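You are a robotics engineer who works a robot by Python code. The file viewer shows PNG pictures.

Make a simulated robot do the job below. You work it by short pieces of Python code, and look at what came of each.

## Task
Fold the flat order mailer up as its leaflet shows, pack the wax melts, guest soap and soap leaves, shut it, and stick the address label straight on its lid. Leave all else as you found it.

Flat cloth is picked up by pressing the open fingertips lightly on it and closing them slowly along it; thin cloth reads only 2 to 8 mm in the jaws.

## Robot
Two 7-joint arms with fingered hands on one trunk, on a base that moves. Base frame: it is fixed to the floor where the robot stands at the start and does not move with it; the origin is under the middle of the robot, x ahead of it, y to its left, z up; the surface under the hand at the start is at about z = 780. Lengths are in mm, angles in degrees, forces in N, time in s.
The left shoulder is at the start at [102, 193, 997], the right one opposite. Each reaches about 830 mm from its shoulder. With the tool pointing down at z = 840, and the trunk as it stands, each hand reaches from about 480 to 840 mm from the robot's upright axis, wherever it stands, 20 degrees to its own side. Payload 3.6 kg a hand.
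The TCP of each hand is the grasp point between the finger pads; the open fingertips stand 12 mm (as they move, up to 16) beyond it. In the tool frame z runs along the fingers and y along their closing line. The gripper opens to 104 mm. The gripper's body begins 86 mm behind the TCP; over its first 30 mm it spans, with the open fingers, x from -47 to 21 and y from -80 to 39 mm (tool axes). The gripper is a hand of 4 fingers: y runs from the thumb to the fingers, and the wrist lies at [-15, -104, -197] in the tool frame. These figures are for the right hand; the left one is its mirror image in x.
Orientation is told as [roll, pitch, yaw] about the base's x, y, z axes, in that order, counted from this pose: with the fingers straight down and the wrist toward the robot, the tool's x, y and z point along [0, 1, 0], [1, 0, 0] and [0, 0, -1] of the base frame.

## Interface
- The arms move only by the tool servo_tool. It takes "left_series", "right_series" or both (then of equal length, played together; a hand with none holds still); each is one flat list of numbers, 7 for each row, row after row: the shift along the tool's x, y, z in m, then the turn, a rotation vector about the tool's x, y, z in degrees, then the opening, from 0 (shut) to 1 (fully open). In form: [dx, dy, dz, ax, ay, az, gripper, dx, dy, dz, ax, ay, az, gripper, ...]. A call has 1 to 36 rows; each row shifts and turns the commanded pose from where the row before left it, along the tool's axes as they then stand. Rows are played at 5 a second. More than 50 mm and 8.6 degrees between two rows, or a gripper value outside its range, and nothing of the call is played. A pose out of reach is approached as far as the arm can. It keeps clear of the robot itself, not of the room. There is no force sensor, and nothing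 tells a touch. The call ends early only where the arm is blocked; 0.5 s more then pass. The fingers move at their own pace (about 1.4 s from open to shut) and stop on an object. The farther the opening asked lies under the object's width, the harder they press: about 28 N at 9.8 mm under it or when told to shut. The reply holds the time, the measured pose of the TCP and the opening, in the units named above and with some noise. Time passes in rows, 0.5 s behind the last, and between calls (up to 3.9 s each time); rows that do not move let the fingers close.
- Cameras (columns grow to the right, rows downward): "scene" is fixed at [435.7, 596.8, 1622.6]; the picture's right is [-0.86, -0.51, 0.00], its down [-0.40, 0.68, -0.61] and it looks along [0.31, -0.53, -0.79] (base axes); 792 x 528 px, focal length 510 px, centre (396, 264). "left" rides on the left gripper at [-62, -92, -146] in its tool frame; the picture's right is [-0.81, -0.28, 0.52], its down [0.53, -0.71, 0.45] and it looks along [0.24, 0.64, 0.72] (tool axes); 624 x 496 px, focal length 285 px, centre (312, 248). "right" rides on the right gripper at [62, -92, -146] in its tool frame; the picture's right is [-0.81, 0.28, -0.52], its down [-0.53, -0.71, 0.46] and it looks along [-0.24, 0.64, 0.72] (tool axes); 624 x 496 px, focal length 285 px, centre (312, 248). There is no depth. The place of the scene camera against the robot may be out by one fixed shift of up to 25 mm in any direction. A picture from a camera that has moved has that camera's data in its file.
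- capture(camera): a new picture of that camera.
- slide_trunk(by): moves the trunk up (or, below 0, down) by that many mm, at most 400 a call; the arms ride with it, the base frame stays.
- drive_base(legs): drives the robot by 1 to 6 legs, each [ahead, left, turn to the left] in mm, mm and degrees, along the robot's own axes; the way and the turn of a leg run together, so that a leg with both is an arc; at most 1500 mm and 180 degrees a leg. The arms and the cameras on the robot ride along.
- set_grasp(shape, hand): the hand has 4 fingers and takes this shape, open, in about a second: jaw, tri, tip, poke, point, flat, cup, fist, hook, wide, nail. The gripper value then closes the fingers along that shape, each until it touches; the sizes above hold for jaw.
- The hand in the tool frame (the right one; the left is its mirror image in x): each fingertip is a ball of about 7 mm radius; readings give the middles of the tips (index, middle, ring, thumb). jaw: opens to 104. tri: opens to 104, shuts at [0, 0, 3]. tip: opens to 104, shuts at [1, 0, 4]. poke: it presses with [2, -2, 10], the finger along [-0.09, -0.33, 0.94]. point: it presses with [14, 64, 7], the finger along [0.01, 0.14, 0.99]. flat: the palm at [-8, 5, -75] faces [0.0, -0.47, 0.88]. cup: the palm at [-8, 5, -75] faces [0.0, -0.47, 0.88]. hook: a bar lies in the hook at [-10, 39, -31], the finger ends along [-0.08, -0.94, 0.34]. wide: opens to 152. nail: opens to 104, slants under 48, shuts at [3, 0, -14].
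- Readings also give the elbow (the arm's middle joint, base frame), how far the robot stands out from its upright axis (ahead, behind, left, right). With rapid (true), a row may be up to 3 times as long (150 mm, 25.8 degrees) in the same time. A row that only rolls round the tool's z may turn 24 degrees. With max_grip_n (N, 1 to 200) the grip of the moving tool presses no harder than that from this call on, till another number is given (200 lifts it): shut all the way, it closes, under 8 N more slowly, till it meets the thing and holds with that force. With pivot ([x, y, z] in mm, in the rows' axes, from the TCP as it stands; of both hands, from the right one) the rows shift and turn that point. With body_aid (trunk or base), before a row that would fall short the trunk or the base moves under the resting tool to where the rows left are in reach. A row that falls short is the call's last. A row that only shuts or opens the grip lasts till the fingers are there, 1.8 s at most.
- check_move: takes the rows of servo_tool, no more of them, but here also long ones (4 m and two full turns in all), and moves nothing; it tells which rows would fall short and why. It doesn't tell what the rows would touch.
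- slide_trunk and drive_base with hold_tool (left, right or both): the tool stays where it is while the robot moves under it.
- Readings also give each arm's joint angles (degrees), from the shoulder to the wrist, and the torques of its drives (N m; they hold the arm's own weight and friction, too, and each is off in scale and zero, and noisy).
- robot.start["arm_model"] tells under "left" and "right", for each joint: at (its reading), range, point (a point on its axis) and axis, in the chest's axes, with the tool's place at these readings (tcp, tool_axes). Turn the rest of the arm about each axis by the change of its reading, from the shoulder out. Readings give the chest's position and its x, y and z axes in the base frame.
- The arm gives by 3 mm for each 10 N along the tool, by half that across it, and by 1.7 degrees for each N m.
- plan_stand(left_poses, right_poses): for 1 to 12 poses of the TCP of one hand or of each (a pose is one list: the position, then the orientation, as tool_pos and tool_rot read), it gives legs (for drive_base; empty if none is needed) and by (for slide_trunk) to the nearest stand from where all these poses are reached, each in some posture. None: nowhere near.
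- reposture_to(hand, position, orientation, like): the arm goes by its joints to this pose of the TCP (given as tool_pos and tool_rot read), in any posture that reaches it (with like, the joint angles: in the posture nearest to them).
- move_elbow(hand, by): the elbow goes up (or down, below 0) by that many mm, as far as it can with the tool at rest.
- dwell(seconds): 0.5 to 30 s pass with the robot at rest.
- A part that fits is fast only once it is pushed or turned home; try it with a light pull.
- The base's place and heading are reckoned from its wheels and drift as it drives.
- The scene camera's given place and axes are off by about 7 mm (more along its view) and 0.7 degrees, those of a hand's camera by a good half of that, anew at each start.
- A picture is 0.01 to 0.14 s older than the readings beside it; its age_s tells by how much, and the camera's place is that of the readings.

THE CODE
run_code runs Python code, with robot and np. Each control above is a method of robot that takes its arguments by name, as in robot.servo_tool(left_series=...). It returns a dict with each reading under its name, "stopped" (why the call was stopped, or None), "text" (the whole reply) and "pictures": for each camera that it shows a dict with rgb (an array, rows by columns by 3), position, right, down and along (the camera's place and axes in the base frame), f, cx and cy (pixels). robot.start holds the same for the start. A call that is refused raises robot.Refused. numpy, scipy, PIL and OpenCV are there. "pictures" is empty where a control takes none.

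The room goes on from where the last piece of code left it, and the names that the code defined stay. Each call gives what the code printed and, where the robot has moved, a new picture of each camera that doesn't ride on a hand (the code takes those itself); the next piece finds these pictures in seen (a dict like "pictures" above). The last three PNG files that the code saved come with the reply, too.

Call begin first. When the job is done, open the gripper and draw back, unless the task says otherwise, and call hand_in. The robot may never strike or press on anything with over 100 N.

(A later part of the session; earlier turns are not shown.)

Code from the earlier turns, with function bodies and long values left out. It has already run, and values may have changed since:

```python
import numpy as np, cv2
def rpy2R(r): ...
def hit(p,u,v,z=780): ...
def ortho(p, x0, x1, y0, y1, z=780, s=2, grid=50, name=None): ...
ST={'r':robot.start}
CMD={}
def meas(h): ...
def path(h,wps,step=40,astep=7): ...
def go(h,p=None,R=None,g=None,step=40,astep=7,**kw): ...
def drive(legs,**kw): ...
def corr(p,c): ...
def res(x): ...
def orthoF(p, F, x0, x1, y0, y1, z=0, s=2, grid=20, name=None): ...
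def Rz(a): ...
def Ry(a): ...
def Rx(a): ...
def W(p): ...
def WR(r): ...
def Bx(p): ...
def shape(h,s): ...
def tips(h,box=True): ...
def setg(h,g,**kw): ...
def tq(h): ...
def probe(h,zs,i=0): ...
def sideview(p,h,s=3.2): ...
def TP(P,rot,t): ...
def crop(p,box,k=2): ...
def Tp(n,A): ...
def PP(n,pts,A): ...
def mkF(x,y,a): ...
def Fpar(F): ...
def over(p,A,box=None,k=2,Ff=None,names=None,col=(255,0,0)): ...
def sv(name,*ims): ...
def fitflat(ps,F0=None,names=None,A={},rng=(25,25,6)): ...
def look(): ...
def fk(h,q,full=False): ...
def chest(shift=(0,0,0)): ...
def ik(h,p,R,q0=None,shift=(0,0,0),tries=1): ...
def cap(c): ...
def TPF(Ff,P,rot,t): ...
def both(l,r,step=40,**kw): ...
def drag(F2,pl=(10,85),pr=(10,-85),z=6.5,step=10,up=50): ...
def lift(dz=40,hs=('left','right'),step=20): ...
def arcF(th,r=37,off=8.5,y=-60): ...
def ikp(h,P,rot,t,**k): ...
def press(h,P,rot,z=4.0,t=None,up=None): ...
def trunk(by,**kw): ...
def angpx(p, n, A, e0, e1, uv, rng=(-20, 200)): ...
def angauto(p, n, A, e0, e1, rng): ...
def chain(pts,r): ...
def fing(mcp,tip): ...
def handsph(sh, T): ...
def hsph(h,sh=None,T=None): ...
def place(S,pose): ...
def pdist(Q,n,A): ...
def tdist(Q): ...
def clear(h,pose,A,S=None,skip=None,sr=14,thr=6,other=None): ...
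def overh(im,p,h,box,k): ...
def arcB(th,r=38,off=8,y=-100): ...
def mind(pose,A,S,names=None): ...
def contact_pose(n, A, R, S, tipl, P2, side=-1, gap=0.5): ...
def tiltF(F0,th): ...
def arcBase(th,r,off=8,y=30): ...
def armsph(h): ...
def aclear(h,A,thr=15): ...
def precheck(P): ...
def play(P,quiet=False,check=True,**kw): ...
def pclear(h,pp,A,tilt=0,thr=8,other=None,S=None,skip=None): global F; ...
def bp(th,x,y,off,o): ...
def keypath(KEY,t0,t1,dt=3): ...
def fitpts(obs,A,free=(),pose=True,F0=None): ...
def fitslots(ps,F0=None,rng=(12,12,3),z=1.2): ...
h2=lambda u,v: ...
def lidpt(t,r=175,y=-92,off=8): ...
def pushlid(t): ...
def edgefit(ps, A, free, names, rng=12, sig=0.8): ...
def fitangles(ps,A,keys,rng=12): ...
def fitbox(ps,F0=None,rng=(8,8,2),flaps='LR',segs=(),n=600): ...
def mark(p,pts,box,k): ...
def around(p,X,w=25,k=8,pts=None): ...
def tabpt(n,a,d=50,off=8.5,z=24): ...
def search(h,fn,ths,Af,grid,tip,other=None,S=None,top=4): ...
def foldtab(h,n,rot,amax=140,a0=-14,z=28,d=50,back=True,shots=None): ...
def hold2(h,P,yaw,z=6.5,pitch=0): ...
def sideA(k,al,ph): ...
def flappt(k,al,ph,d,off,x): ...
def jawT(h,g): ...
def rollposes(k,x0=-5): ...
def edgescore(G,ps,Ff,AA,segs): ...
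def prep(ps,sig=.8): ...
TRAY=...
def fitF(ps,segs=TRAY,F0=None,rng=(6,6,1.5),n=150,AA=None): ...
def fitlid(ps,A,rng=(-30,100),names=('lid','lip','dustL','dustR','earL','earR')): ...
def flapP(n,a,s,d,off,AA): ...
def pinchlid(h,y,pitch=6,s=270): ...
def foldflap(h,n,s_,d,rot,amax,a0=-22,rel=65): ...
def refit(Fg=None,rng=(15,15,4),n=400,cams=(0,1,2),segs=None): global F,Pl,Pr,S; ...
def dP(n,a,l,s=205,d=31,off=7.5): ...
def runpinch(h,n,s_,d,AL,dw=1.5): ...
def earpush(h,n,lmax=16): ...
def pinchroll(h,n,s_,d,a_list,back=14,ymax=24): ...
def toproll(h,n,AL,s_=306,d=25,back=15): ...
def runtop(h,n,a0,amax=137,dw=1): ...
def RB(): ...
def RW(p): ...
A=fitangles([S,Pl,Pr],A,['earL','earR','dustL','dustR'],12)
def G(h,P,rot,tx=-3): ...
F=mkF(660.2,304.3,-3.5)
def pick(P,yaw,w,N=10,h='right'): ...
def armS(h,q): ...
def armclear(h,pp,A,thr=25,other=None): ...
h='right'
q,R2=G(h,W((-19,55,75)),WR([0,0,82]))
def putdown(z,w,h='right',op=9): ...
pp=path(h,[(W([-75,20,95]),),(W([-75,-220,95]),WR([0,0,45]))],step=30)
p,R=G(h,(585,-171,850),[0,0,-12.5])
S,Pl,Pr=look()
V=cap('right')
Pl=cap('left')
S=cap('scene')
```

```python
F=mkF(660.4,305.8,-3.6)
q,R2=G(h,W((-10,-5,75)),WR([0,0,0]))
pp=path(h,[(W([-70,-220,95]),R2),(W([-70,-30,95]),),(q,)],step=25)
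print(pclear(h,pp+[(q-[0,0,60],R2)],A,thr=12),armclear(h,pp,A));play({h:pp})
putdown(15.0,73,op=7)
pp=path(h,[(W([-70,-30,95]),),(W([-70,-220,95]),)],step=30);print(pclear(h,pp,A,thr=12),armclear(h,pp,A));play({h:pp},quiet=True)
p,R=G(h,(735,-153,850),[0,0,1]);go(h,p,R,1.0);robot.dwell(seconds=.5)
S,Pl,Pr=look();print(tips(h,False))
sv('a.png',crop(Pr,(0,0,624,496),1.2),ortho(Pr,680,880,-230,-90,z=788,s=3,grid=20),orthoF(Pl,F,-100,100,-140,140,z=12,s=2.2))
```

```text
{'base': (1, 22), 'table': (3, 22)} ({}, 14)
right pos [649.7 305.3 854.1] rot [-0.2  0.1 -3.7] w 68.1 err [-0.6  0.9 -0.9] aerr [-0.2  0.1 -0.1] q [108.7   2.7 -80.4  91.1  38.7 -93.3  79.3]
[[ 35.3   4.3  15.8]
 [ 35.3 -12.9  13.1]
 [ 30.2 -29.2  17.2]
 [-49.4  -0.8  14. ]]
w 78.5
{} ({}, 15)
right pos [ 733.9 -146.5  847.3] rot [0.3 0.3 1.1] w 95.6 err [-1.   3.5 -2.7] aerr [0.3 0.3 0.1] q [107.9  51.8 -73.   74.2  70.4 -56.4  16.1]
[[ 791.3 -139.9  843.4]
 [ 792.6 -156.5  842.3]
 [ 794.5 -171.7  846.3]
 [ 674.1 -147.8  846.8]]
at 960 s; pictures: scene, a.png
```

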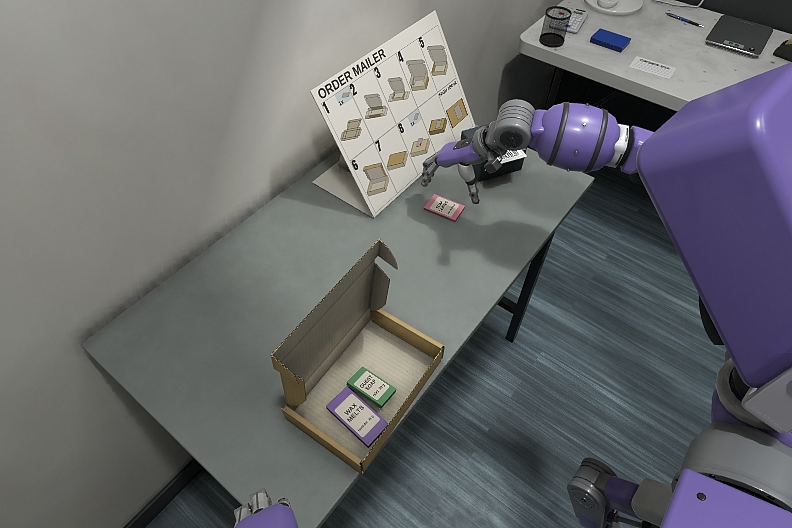

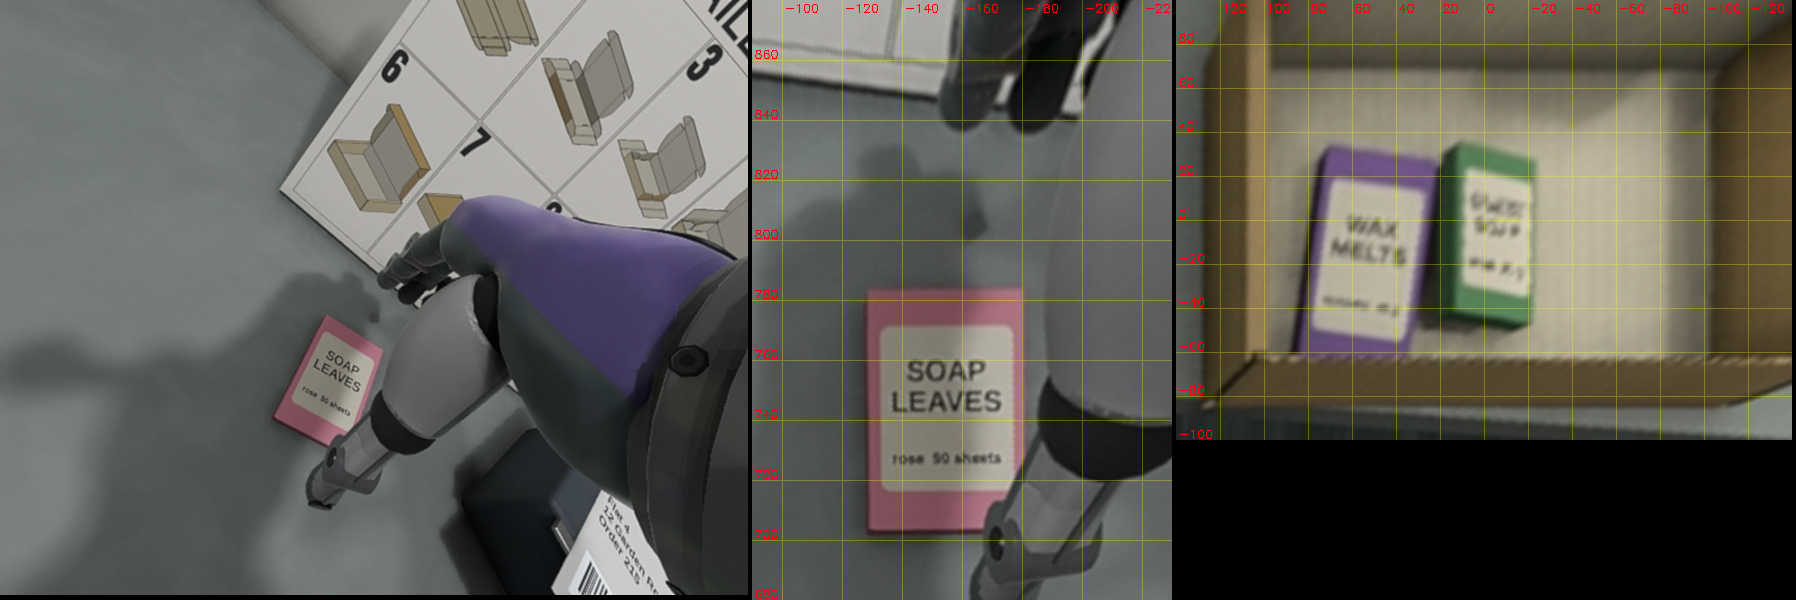

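```python
q,R2=G(h,W((-8,-5,70)),WR([0,0,0]))
pp=path(h,[(W([-70,-220,95]),R2,0.9),(W([-70,-30,95]),),(q,)],step=30);play({h:pp},quiet=True)
go(h,q-[0,0,38],step=12,quiet=True);robot.dwell(seconds=.5)
S,Pl,Pr=look();print(tips(h))
sv('a.png',crop(Pr,(100,150,500,496),2),crop(Pl,(330,80,560,330),3))
```

```text
[[ 47.4   5.1  27.7]
 [ 46.2 -12.3  27.1]
 [ 47.6 -28.9  32.4]
 [-61.5  -1.7  28.8]]
at 968 s; pictures: scene, a.png
```

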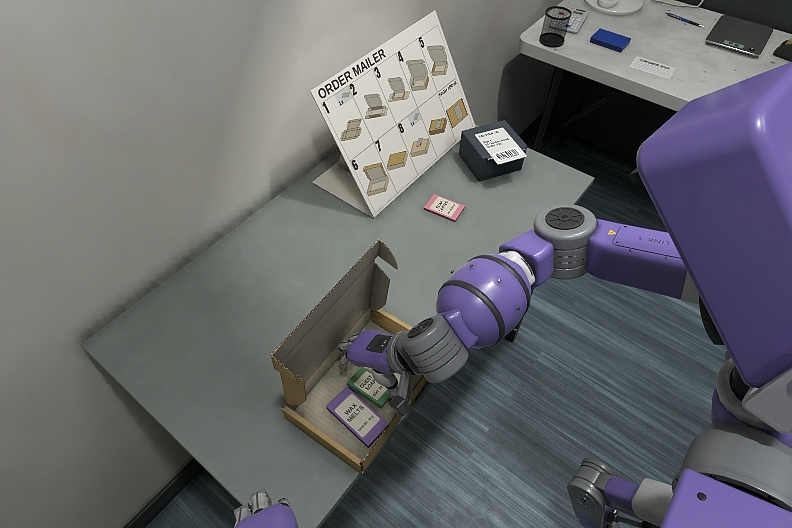

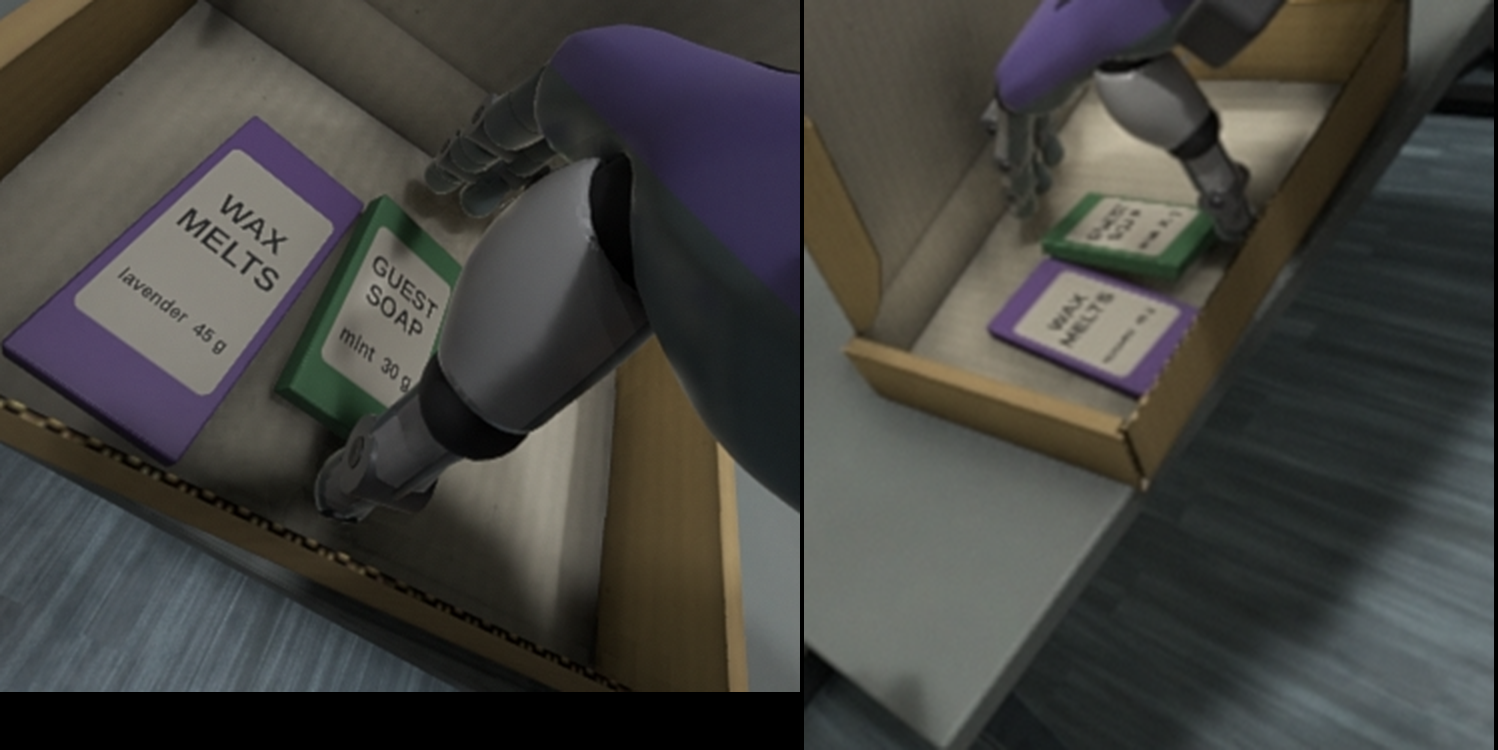

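```python
p=CMD[h][0].copy();p[2]=780+17;go(h,p,step=4,quiet=True);setg(h,60/103.5,max_grip_n=8);ST['r']=robot.dwell(seconds=.5);print(ST['r']['right_gripper_width'])
go(h,p+[0,0,2]+F[1]@[0,-11,0],step=3,quiet=True);p=CMD[h][0].copy();p[2]=780+16;go(h,p,quiet=True)
setg(h,84/103.5);robot.dwell(seconds=.5);go(h,p+[0,0,20],step=6,quiet=True);go(h,p+[0,0,60],step=15,quiet=True)
pp=path(h,[(W([-70,-30,95]),),(W([-70,-220,95]),)],step=30);play({h:pp},quiet=True)
p,R=G(h,(742,-154,850),[0,0,0.5]);go(h,p,R,1.0,quiet=True);robot.dwell(seconds=.5);print(tips(h,False),ST['r']['right_gripper_width'])
S,Pl,Pr=look()
sv('a.png',ortho(Pr,680,880,-230,-90,z=788,s=3,grid=20),orthoF(Pl,F,-100,100,-140,140,z=12,s=2.8))
```

```text
70.6
[[ 798.  -143.8  843.8]
 [ 799.1 -161.5  842.3]
 [ 801.  -177.2  846.8]
 [ 681.5 -150.6  844.7]] 98.4
at 981 s; pictures: scene, a.png
```

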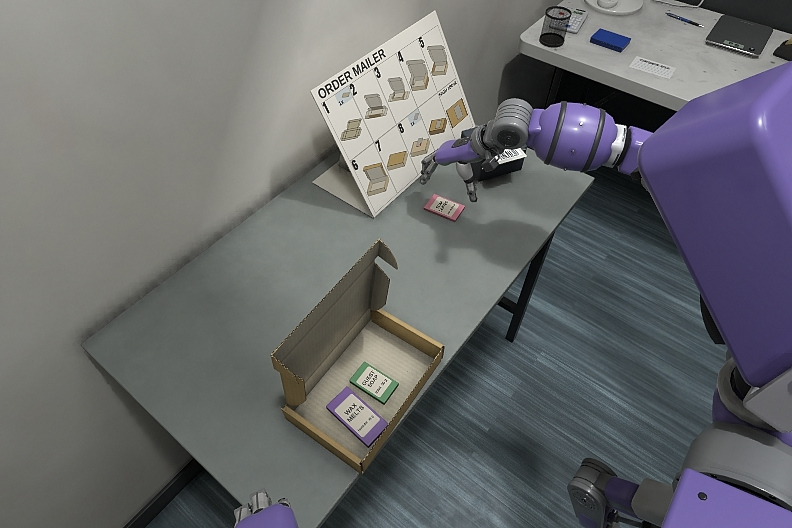

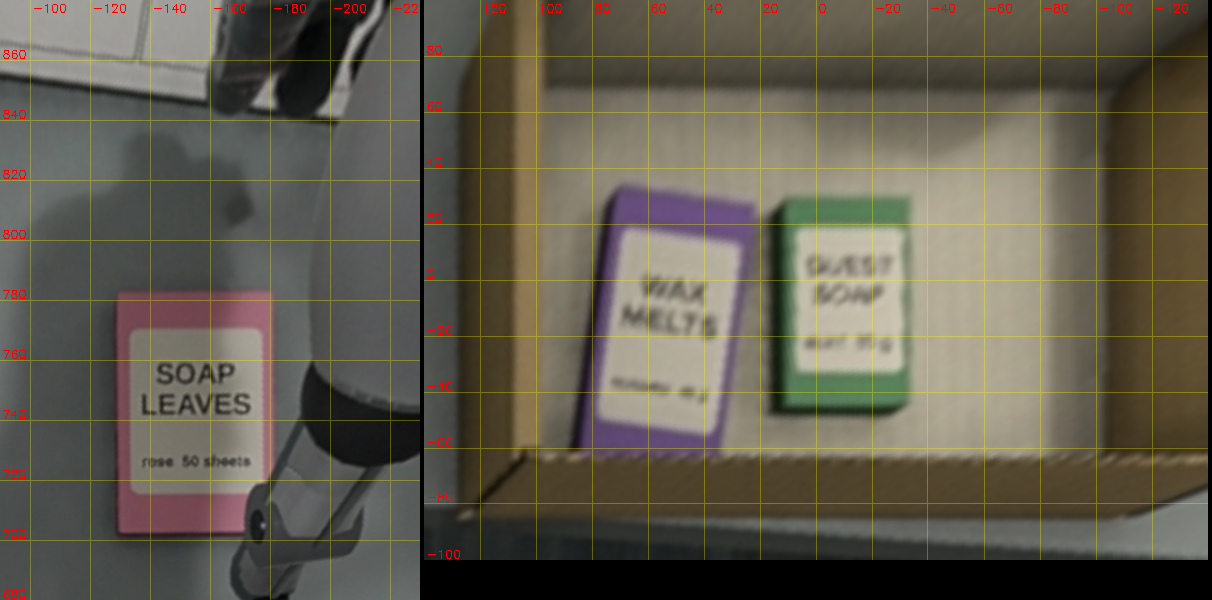

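```python
pick((745,-157,793),0.5,78)
V=cap('right');sv('a.png',crop(V,(100,150,500,496),2))
q,R2=G(h,W((-10,-66,75)),WR([0,0,0]))
pp=path(h,[(W([-70,-220,95]),R2),(W([-70,-66,95]),),(q,)],step=25)
print(pclear(h,pp+[(q-[0,0,z],R2) for z in (20,40,60)],A,thr=12))
```

```text
[[ 803.  -147.8  789. ]
 [ 802.5 -164.9  786.8]
 [ 804.4 -180.6  791.4]
 [ 685.  -153.6  789. ]]
w 78.8
[[ 792.6 -147.7  788. ]
 [ 791.4 -164.5  788.4]
 [ 785.7 -180.9  792.3]
 [ 702.5 -153.8  787.6]]
w 79.3
{'dustR': (-1, 21), 'base': (2, 24), 'table': (3, 24)}
at 987 s; pictures: scene, a.png
```

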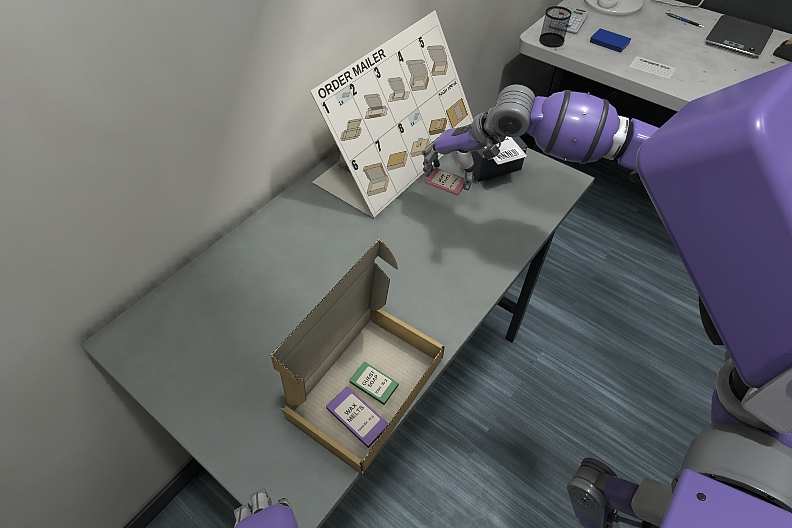

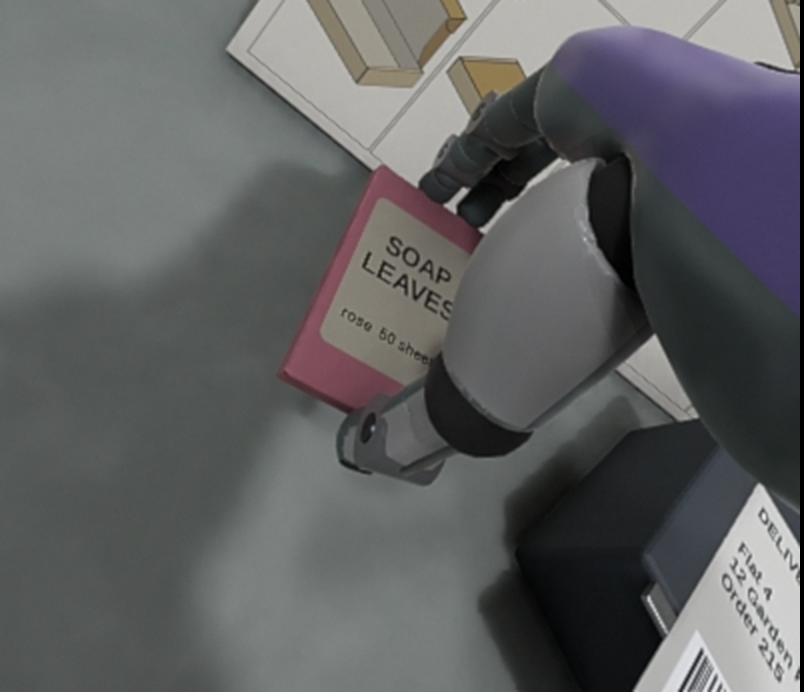

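```python
GG=lambda P:G(h,W(P),WR([0,0,0]),tx=-1)
pp=path(h,[GG((-70,-220,95)),GG((-70,-66,95)),GG((-36,-66,78)),GG((-17,-66,55)),GG((-13,-66,32))],step=20)
print(pclear(h,pp,A,thr=12),armclear(h,pp,A));play({h:pp})
go(h,*GG((-12,-66,14.8)),step=4,quiet=True);print(tips(h))
setg(h,87/103.5);robot.dwell(seconds=.5)
pp=path(h,[(*GG((-13,-66,32)),None,6),GG((-17,-66,58)),GG((-36,-66,80)),GG((-70,-66,95)),GG((-90,-130,130))],step=20);print(pclear(h,pp,A,thr=8));play({h:pp},quiet=True)
S,Pl,Pr=look()
for v in (Pl,S,Pr): fitF([v],TRAY,F0=F,rng=(6,6,2),n=100)
sv('a.png',crop(Pr,(0,0,624,496),1.4),orthoF(Pl,F,-100,100,-140,140,z=12,s=2.8))
```

```text
{'front': (10, 25), 'dustR': (4, 26)} ({}, 15)
right pos [641.9 242.8 812.1] rot [ 0.  -0.1 -3.6] w 66.4 err [-1.4  1.1  0.1] aerr [-0.  -0.1 -0. ] q [106.6  14.6 -85.7 100.6  37.4 -87.7  82. ]
[[ 26.7 -58.1   9.7]
 [ 27.2 -74.6  10.1]
 [ 28.3 -90.   13.4]
 [-51.6 -64.1   9.4]]
{'base': (6, 0), 'front': (3, 3), 'dustR': (5, 3)}
tray [660.4 306.4  -3.7] -154
tray [657.6 310.4  -3.2] -173
tray [659.9 304.   -3.8] -140
at 999 s; pictures: scene, a.png
```

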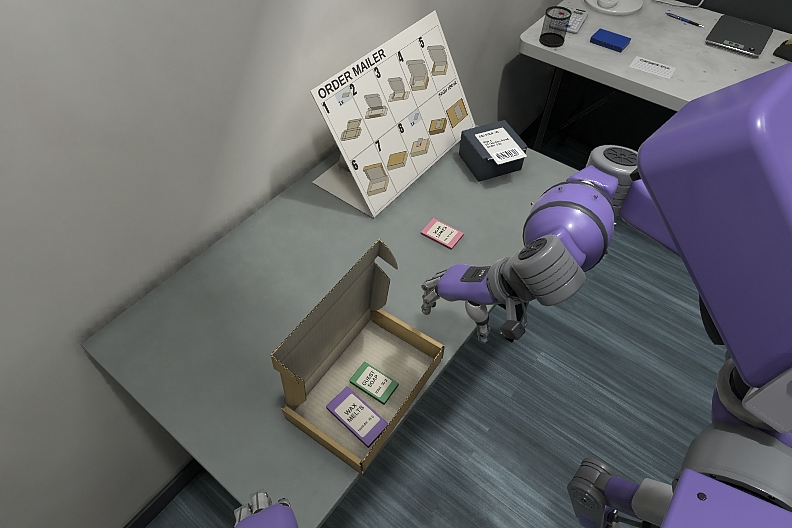

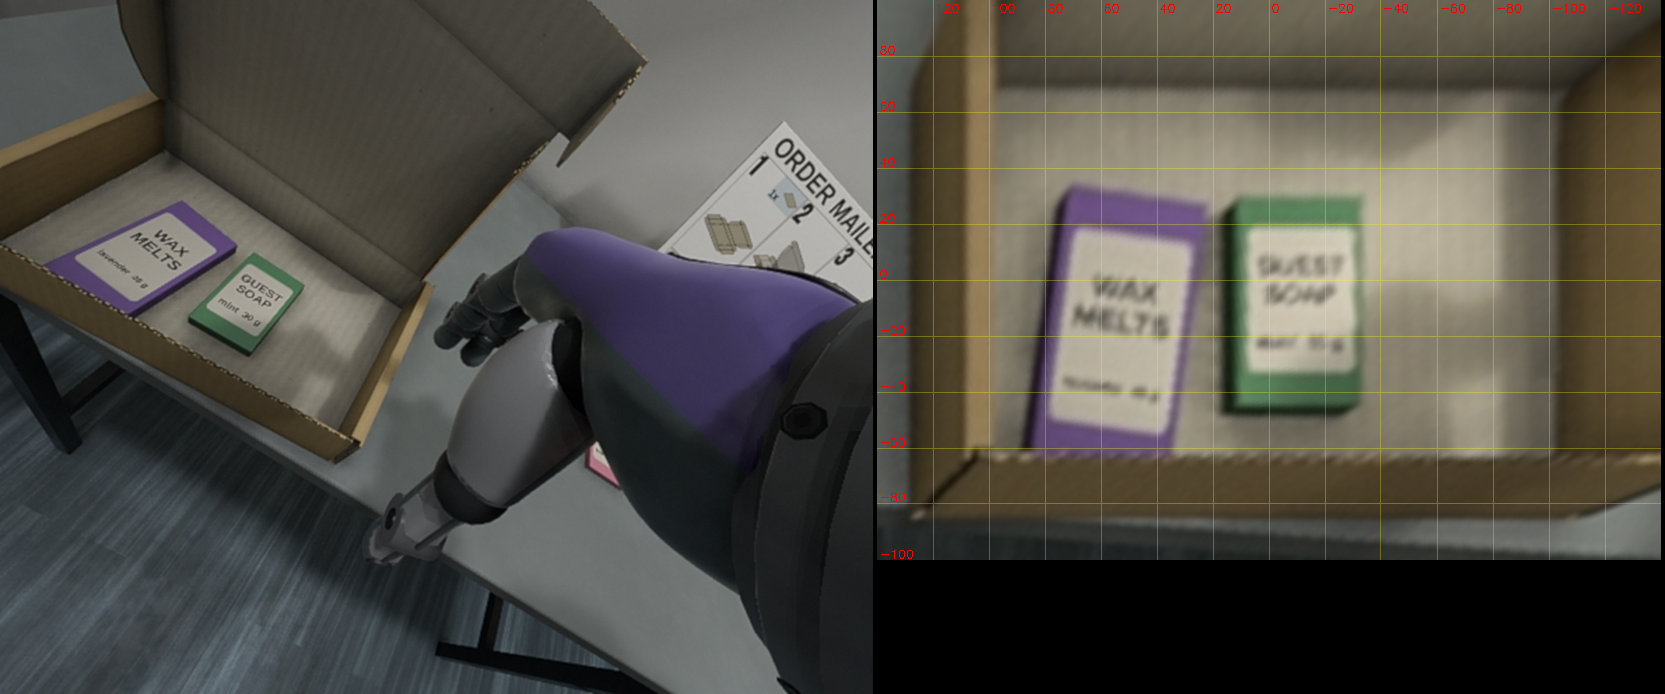

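```python
X=hit(S,442,233,787);print(X)
go(h,np.array([600,20,900.]),rpy2R([0,0,0]),quiet=True)
go(h,np.array([X[0]-10,X[1]-40,835.]),rpy2R([0,0,0]),1.0,quiet=True);robot.dwell(seconds=.5);V1=cap(h)
go(h,np.array([X[0]-40,X[1]+5,835.]),rpy2R([0,0,85]),1.0,quiet=True);robot.dwell(seconds=.5);V2=cap(h)
sv('a.png',crop(V1,(0,0,624,496),1.4),crop(V2,(0,0,624,496),1.4))
sv('b.png',*[ortho(v,620,790,-160,-20,z=787,s=4,grid=20) for v in (V1,V2)])
```

```text
[710.8 -76.8 787. ]
at 1006 s; pictures: scene, a.png, b.png
```

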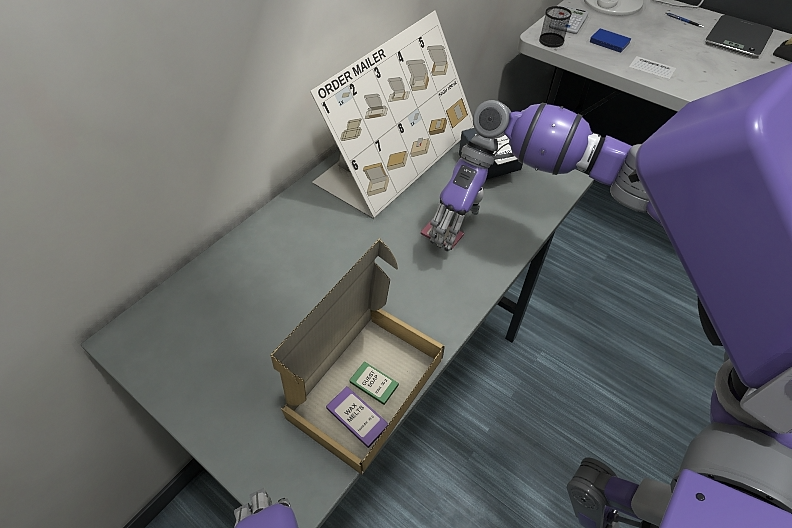

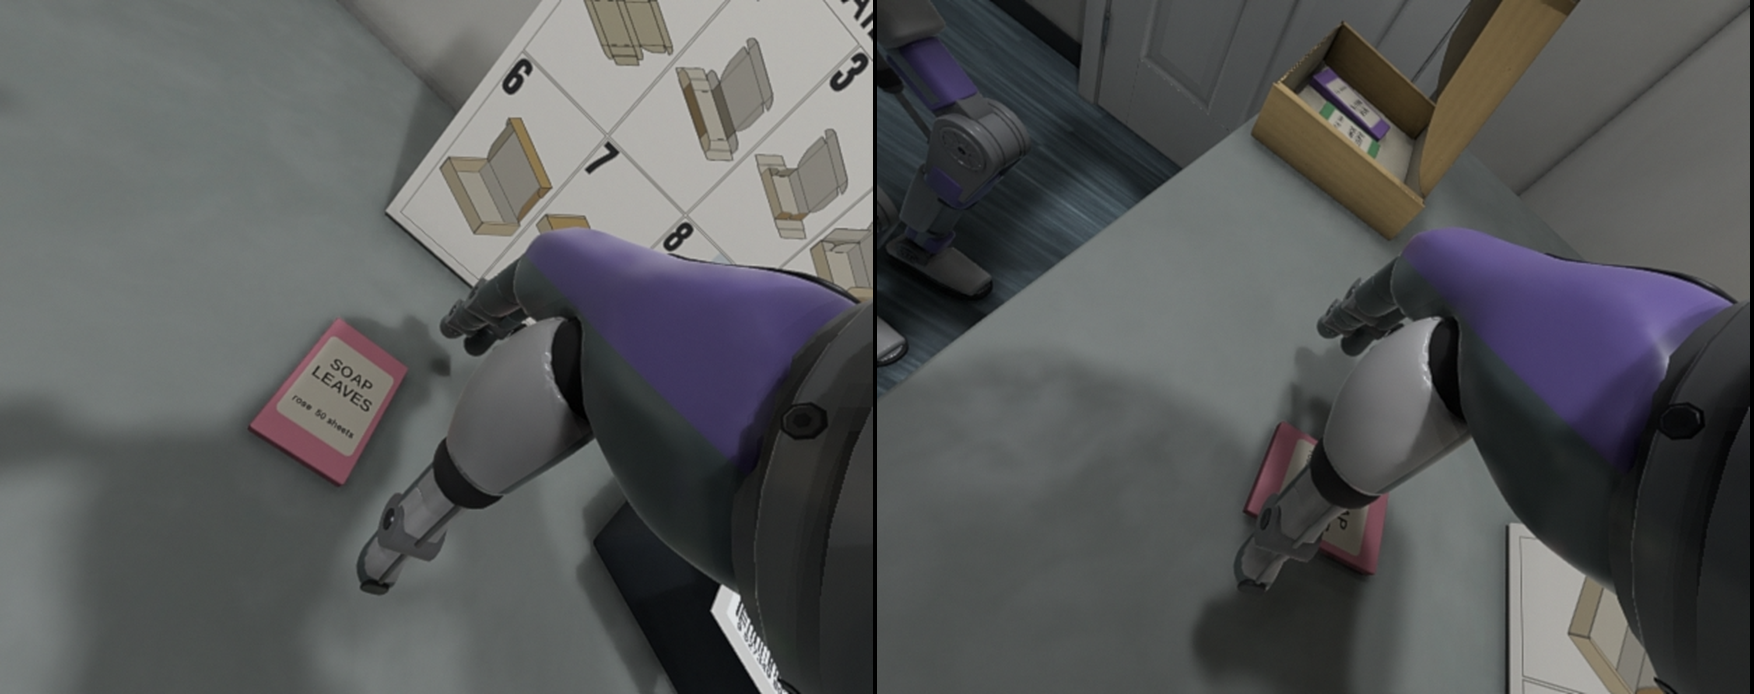

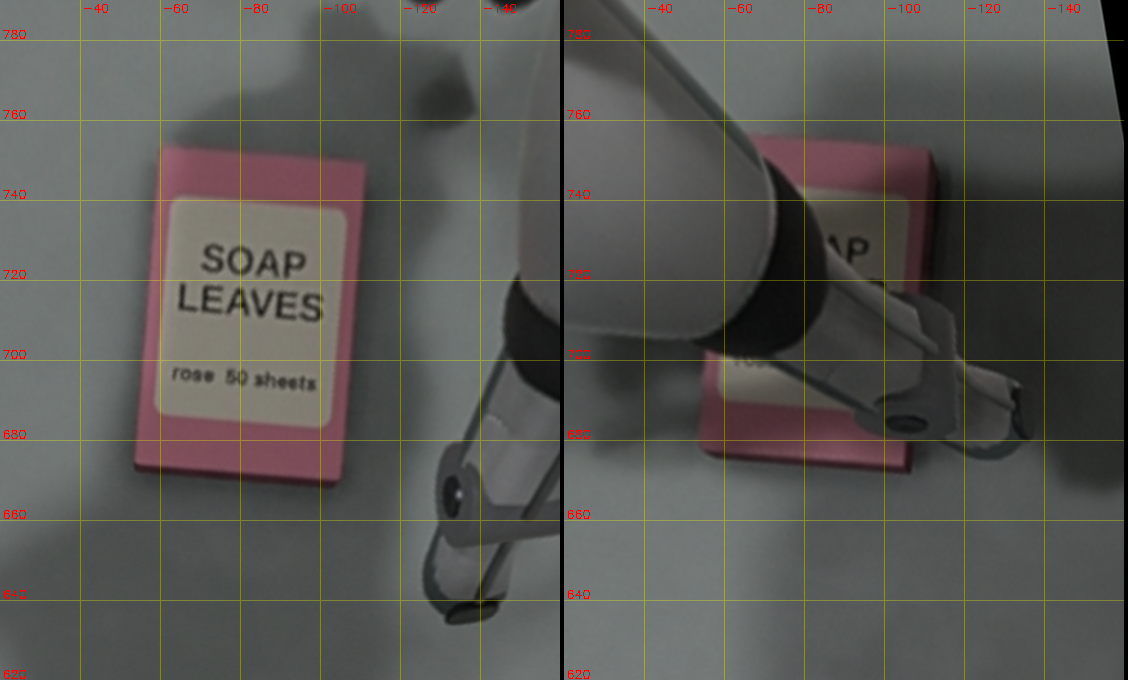

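```python
go(h,CMD[h][0]+[0,0,15],quiet=True)
p,R=G(h,(713,-82,790),[0,0,-4.5],tx=-2.5)
go(h,p+[0,0,50],R,0.95,quiet=True);go(h,p+[0,0,16],step=15,quiet=True);e=meas(h)[0]-CMD[h][0];print(e);p[:2]-=e[:2]
go(h,p+[0,0,16],quiet=True);go(h,p,step=4,quiet=True);print(tips(h,False))
setg(h,64/103.5,max_grip_n=6);ST['r']=robot.dwell(seconds=.8);print('w',ST['r'][h+'_gripper_width']);print(tips(h,False))
go(h,p+[0,0,14],step=3,quiet=True);V1=cap(h);print(tips(h,False),ST['r'][h+'_gripper_width'])
play({h:path(h,[(p+[0,25,14],),(p+[0,-5,14],),(p+[0,0,14],)],step=12)},quiet=True);ST['r']=robot.dwell(seconds=3);V2=cap(h);print(tips(h,False),ST['r'][h+'_gripper_width'])
b=(220,210,370,400);sv('a.png',crop(V,b,4),crop(V1,b,4),crop(V2,b,4))
```

```text
[-1.6  0.1 -1.4]
[[ 771.6  -75.4  789.4]
 [ 769.3  -92.3  788.9]
 [ 768.9 -109.9  792.1]
 [ 657.   -73.6  790. ]]
w 75.0
[[ 761.9  -75.1  789.4]
 [ 760.7  -91.8  789.9]
 [ 758.3 -110.1  792.7]
 [ 671.6  -73.7  789.7]]
[[ 760.3  -76.1  798.4]
 [ 760.4  -93.9  797.6]
 [ 756.7 -111.1  801.7]
 [ 670.   -74.9  799.1]] 75.1
[[ 761.3  -75.4  799.1]
 [ 761.4  -93.2  798.3]
 [ 757.1 -109.   802. ]
 [ 670.5  -75.4  799.2]] 75.1
at 1020 s; pictures: scene, a.png
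```

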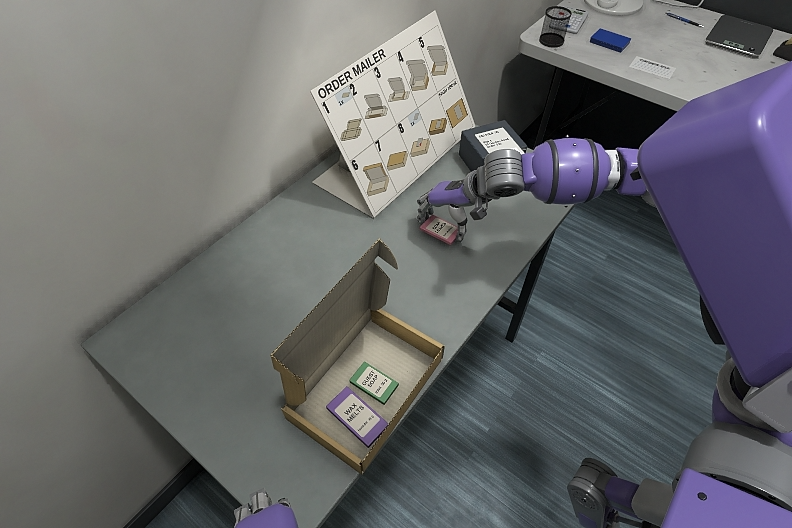

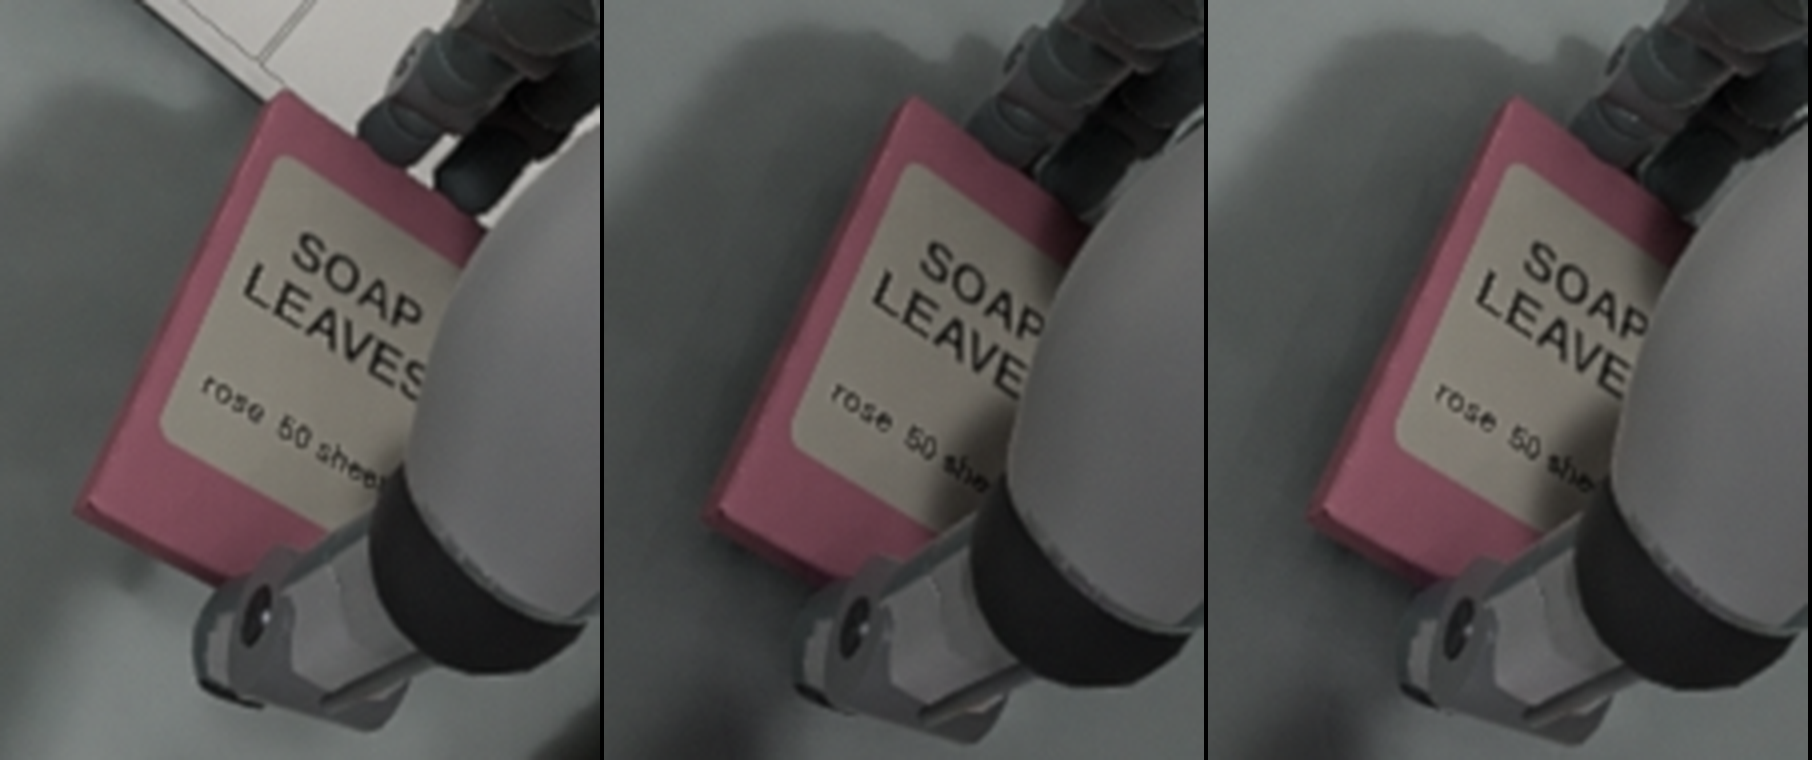

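```python
GG=lambda P:G(h,W(P),WR([0,0,0]),tx=-2.5)
pp=path(h,[GG((-15,-215,28))],step=12);print(pclear(h,pp,A,thr=12),armclear(h,pp,A));play({h:pp})
V3=cap(h);sv('a.png',crop(V2,b,4),crop(V3,b,4))
pp=path(h,[GG((-15,-215,28)),GG((-50,-200,76)),GG((-50,-68,76)),GG((-36,-66,75)),GG((-17,-66,55)),GG((-13,-66,32))],step=12)
print(pclear(h,pp,A,thr=12),armclear(h,pp,A))
```

```text
{} ({}, 30)
right pos [630.8  94.6 808.2] rot [-0.3  0.1 -3.6] w 74.6 err [-1.3 -0.1  0.2] aerr [-0.3  0.1  0. ] q [101.6  40.1 -80.  114.1  38.5 -80.2  71.5]
{'front': (8, 21), 'dustR': (5, 22)} ({}, 20)
at 1024 s; pictures: scene, a.png
```

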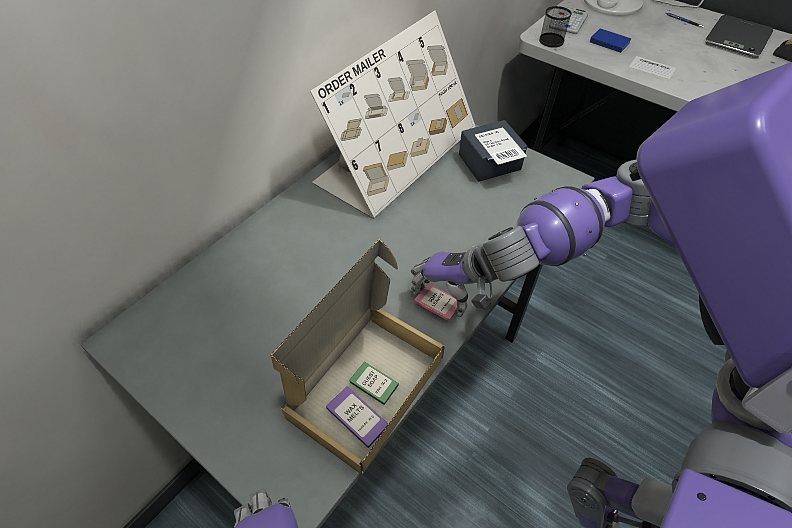

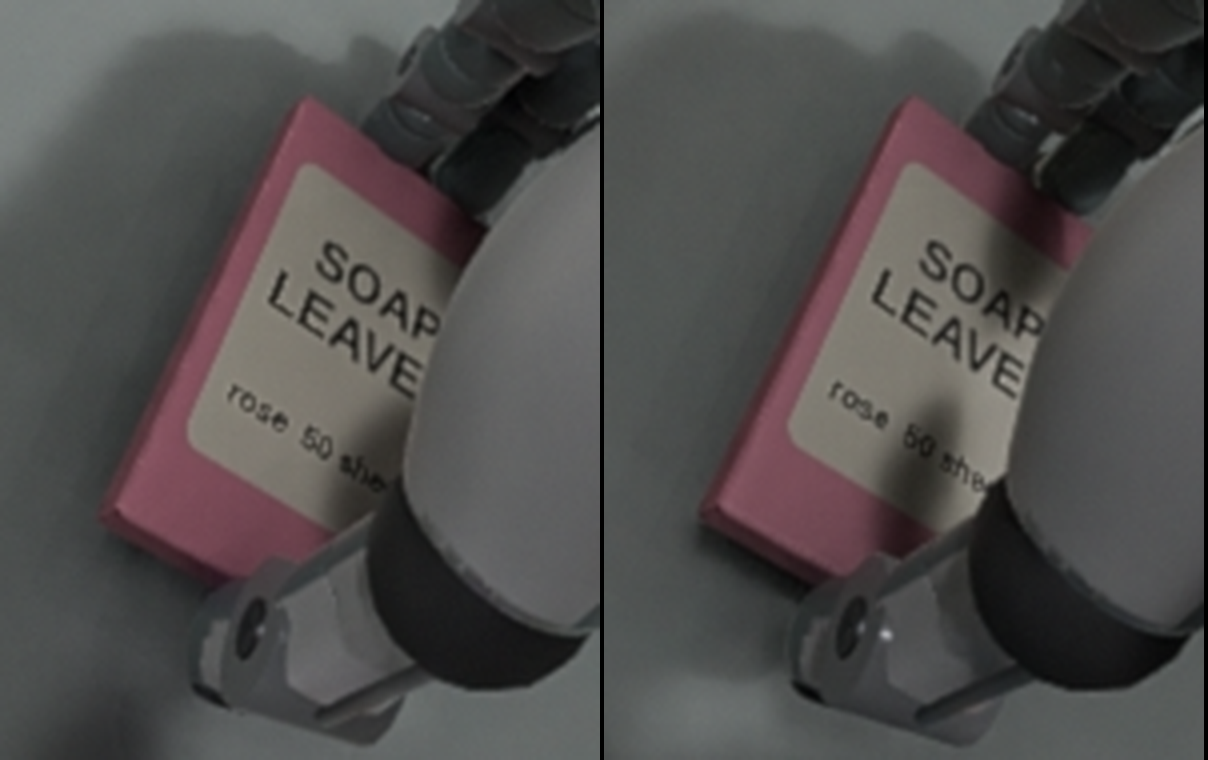

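```python
play({h:pp});print(ST['r'][h+'_gripper_width'])
go(h,*GG((-12,-67,15.0)),step=4,quiet=True);print(tips(h))
setg(h,87/103.5);robot.dwell(seconds=.5)
pp=path(h,[(*GG((-13,-66,32)),None,6),GG((-17,-66,58)),GG((-36,-66,80)),GG((-70,-66,95)),GG((-90,-130,130))],step=20);play({h:pp},quiet=True)
S,Pl,Pr=look()
for v in (Pl,S,Pr): fitF([v],TRAY,F0=F,rng=(6,6,2),n=100)
sv('a.png',crop(Pr,(0,0,624,496),1.4),orthoF(Pl,F,-100,100,-140,140,z=10,s=2.8))
```

```text
right pos [642.5 245.1 810.5] rot [ 0.  -0.2 -3.7] w 78.1 err [-0.9  1.9 -1.5] aerr [-0.  -0.2 -0.1] q [105.   14.  -83.9 100.2  36.  -88.7  80.8]
78.1
[[ 33.8 -57.4  10.2]
 [ 35.6 -74.1   9.5]
 [ 32.9 -90.4  14.4]
 [-56.4 -62.4  10.7]]
tray [660.4 306.6  -3.6] -152
tray [657.6 310.3  -3.2] -174
tray [659.9 303.3  -3.7] -144
at 1036 s; pictures: scene, a.png
```

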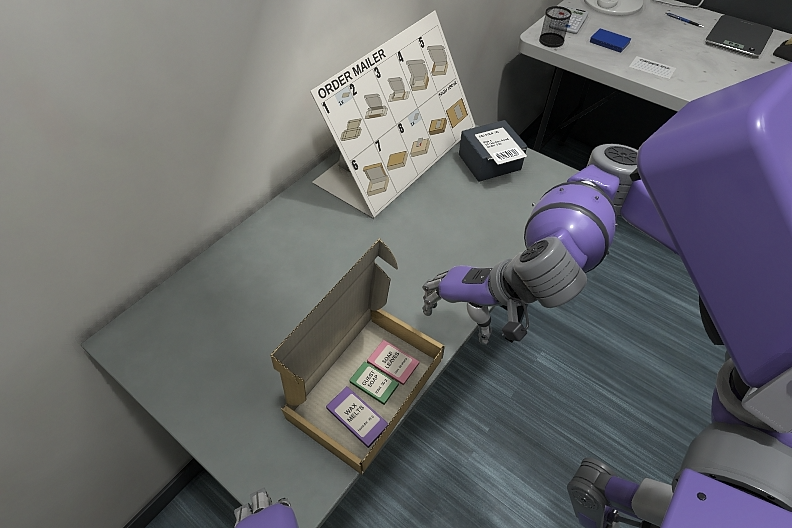

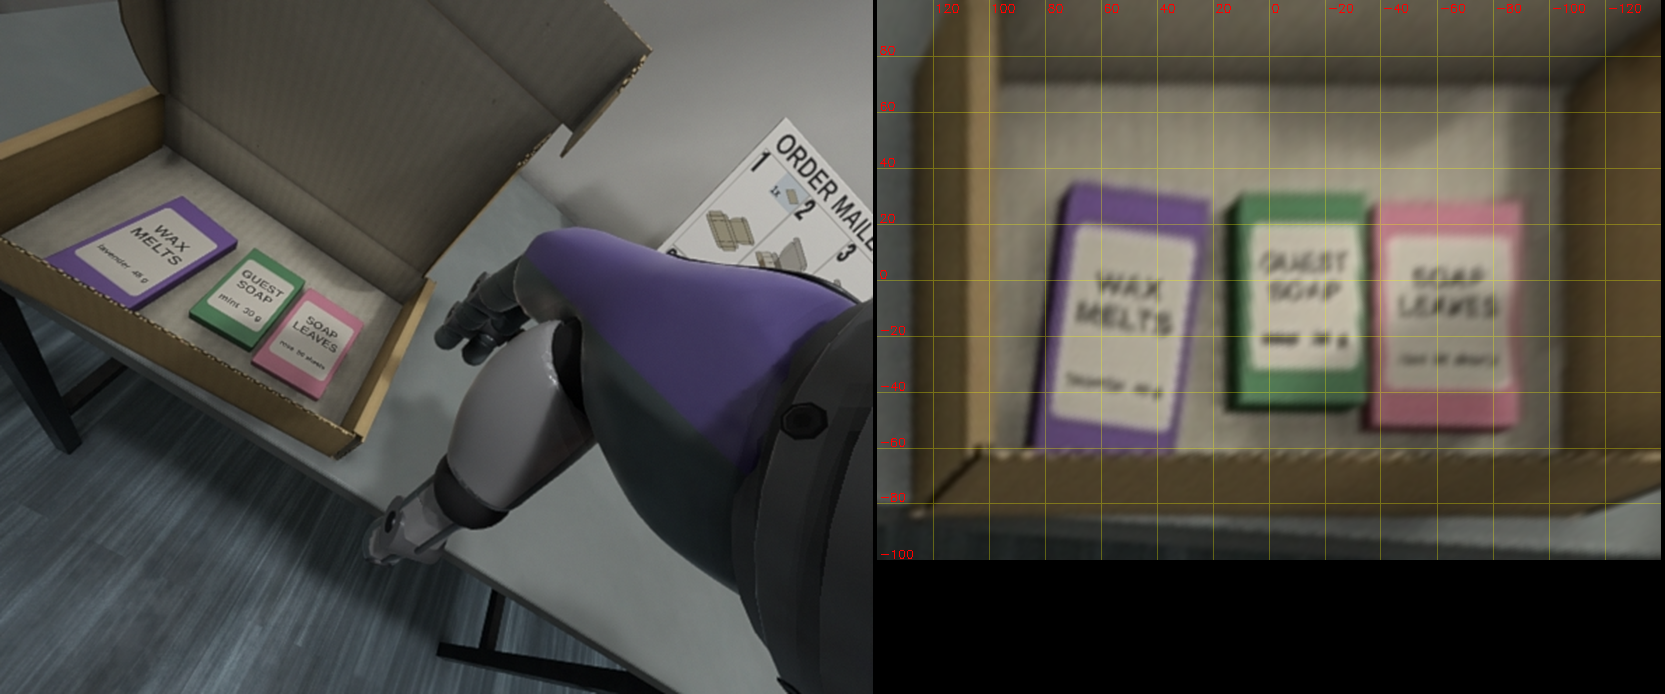

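```python
go('right',W([-120,-200,170]),WR([0,0,20]),quiet=True,max_grip_n=200)
go('left',RW([440,340,990]),quiet=True)
x,y,a=ST['r']['robot x, y, heading'];d=Rz(a).T@np.array([40-x,368-y,0]);print(d)
drive([[float(d[0]),float(d[1]),0]])
go('right',W([-110,-170,150]),WR([0,0,25]),quiet=True);go('left',W([-70,230,150]),WR([0,0,-25]),quiet=True)
S,Pl,Pr=look()
for v in (Pl,S,Pr): fitF([v],TRAY,F0=F,rng=(8,8,2),n=200)
print(ST['r']['chest position'])
sv('a.png',over(Pl,A,None,1.4),over(Pr,A,None,1.4))
```

```text
[-75.4 120.6   0. ]
[41.5, 366.9, -6.7] None
left pos [516.8 657.7 990.5] rot [ -0.3   0.1 -33.7] w 98.5 err [0. 0. 0.] aerr [0. 0. 0.] q [101.2  91.7 -49.4 118.3  99.5 -69.    0.8]
right pos [466.4 241.5 947.6] rot [ 0.2 -0.2 16.5] w 87.4 err [0. 0. 0.] aerr [0. 0. 0.] q [114.5  49.3 -67.9 136.7  64.5 -87.1  61.1]
tray [660.8 305.3  -3.8] -148
tray [658.  310.5  -3.4] -169
tray [660.1 304.5  -4.1] -145
[106.0, 363.5, 1101.2]
at 1043 s; pictures: scene, a.png
```

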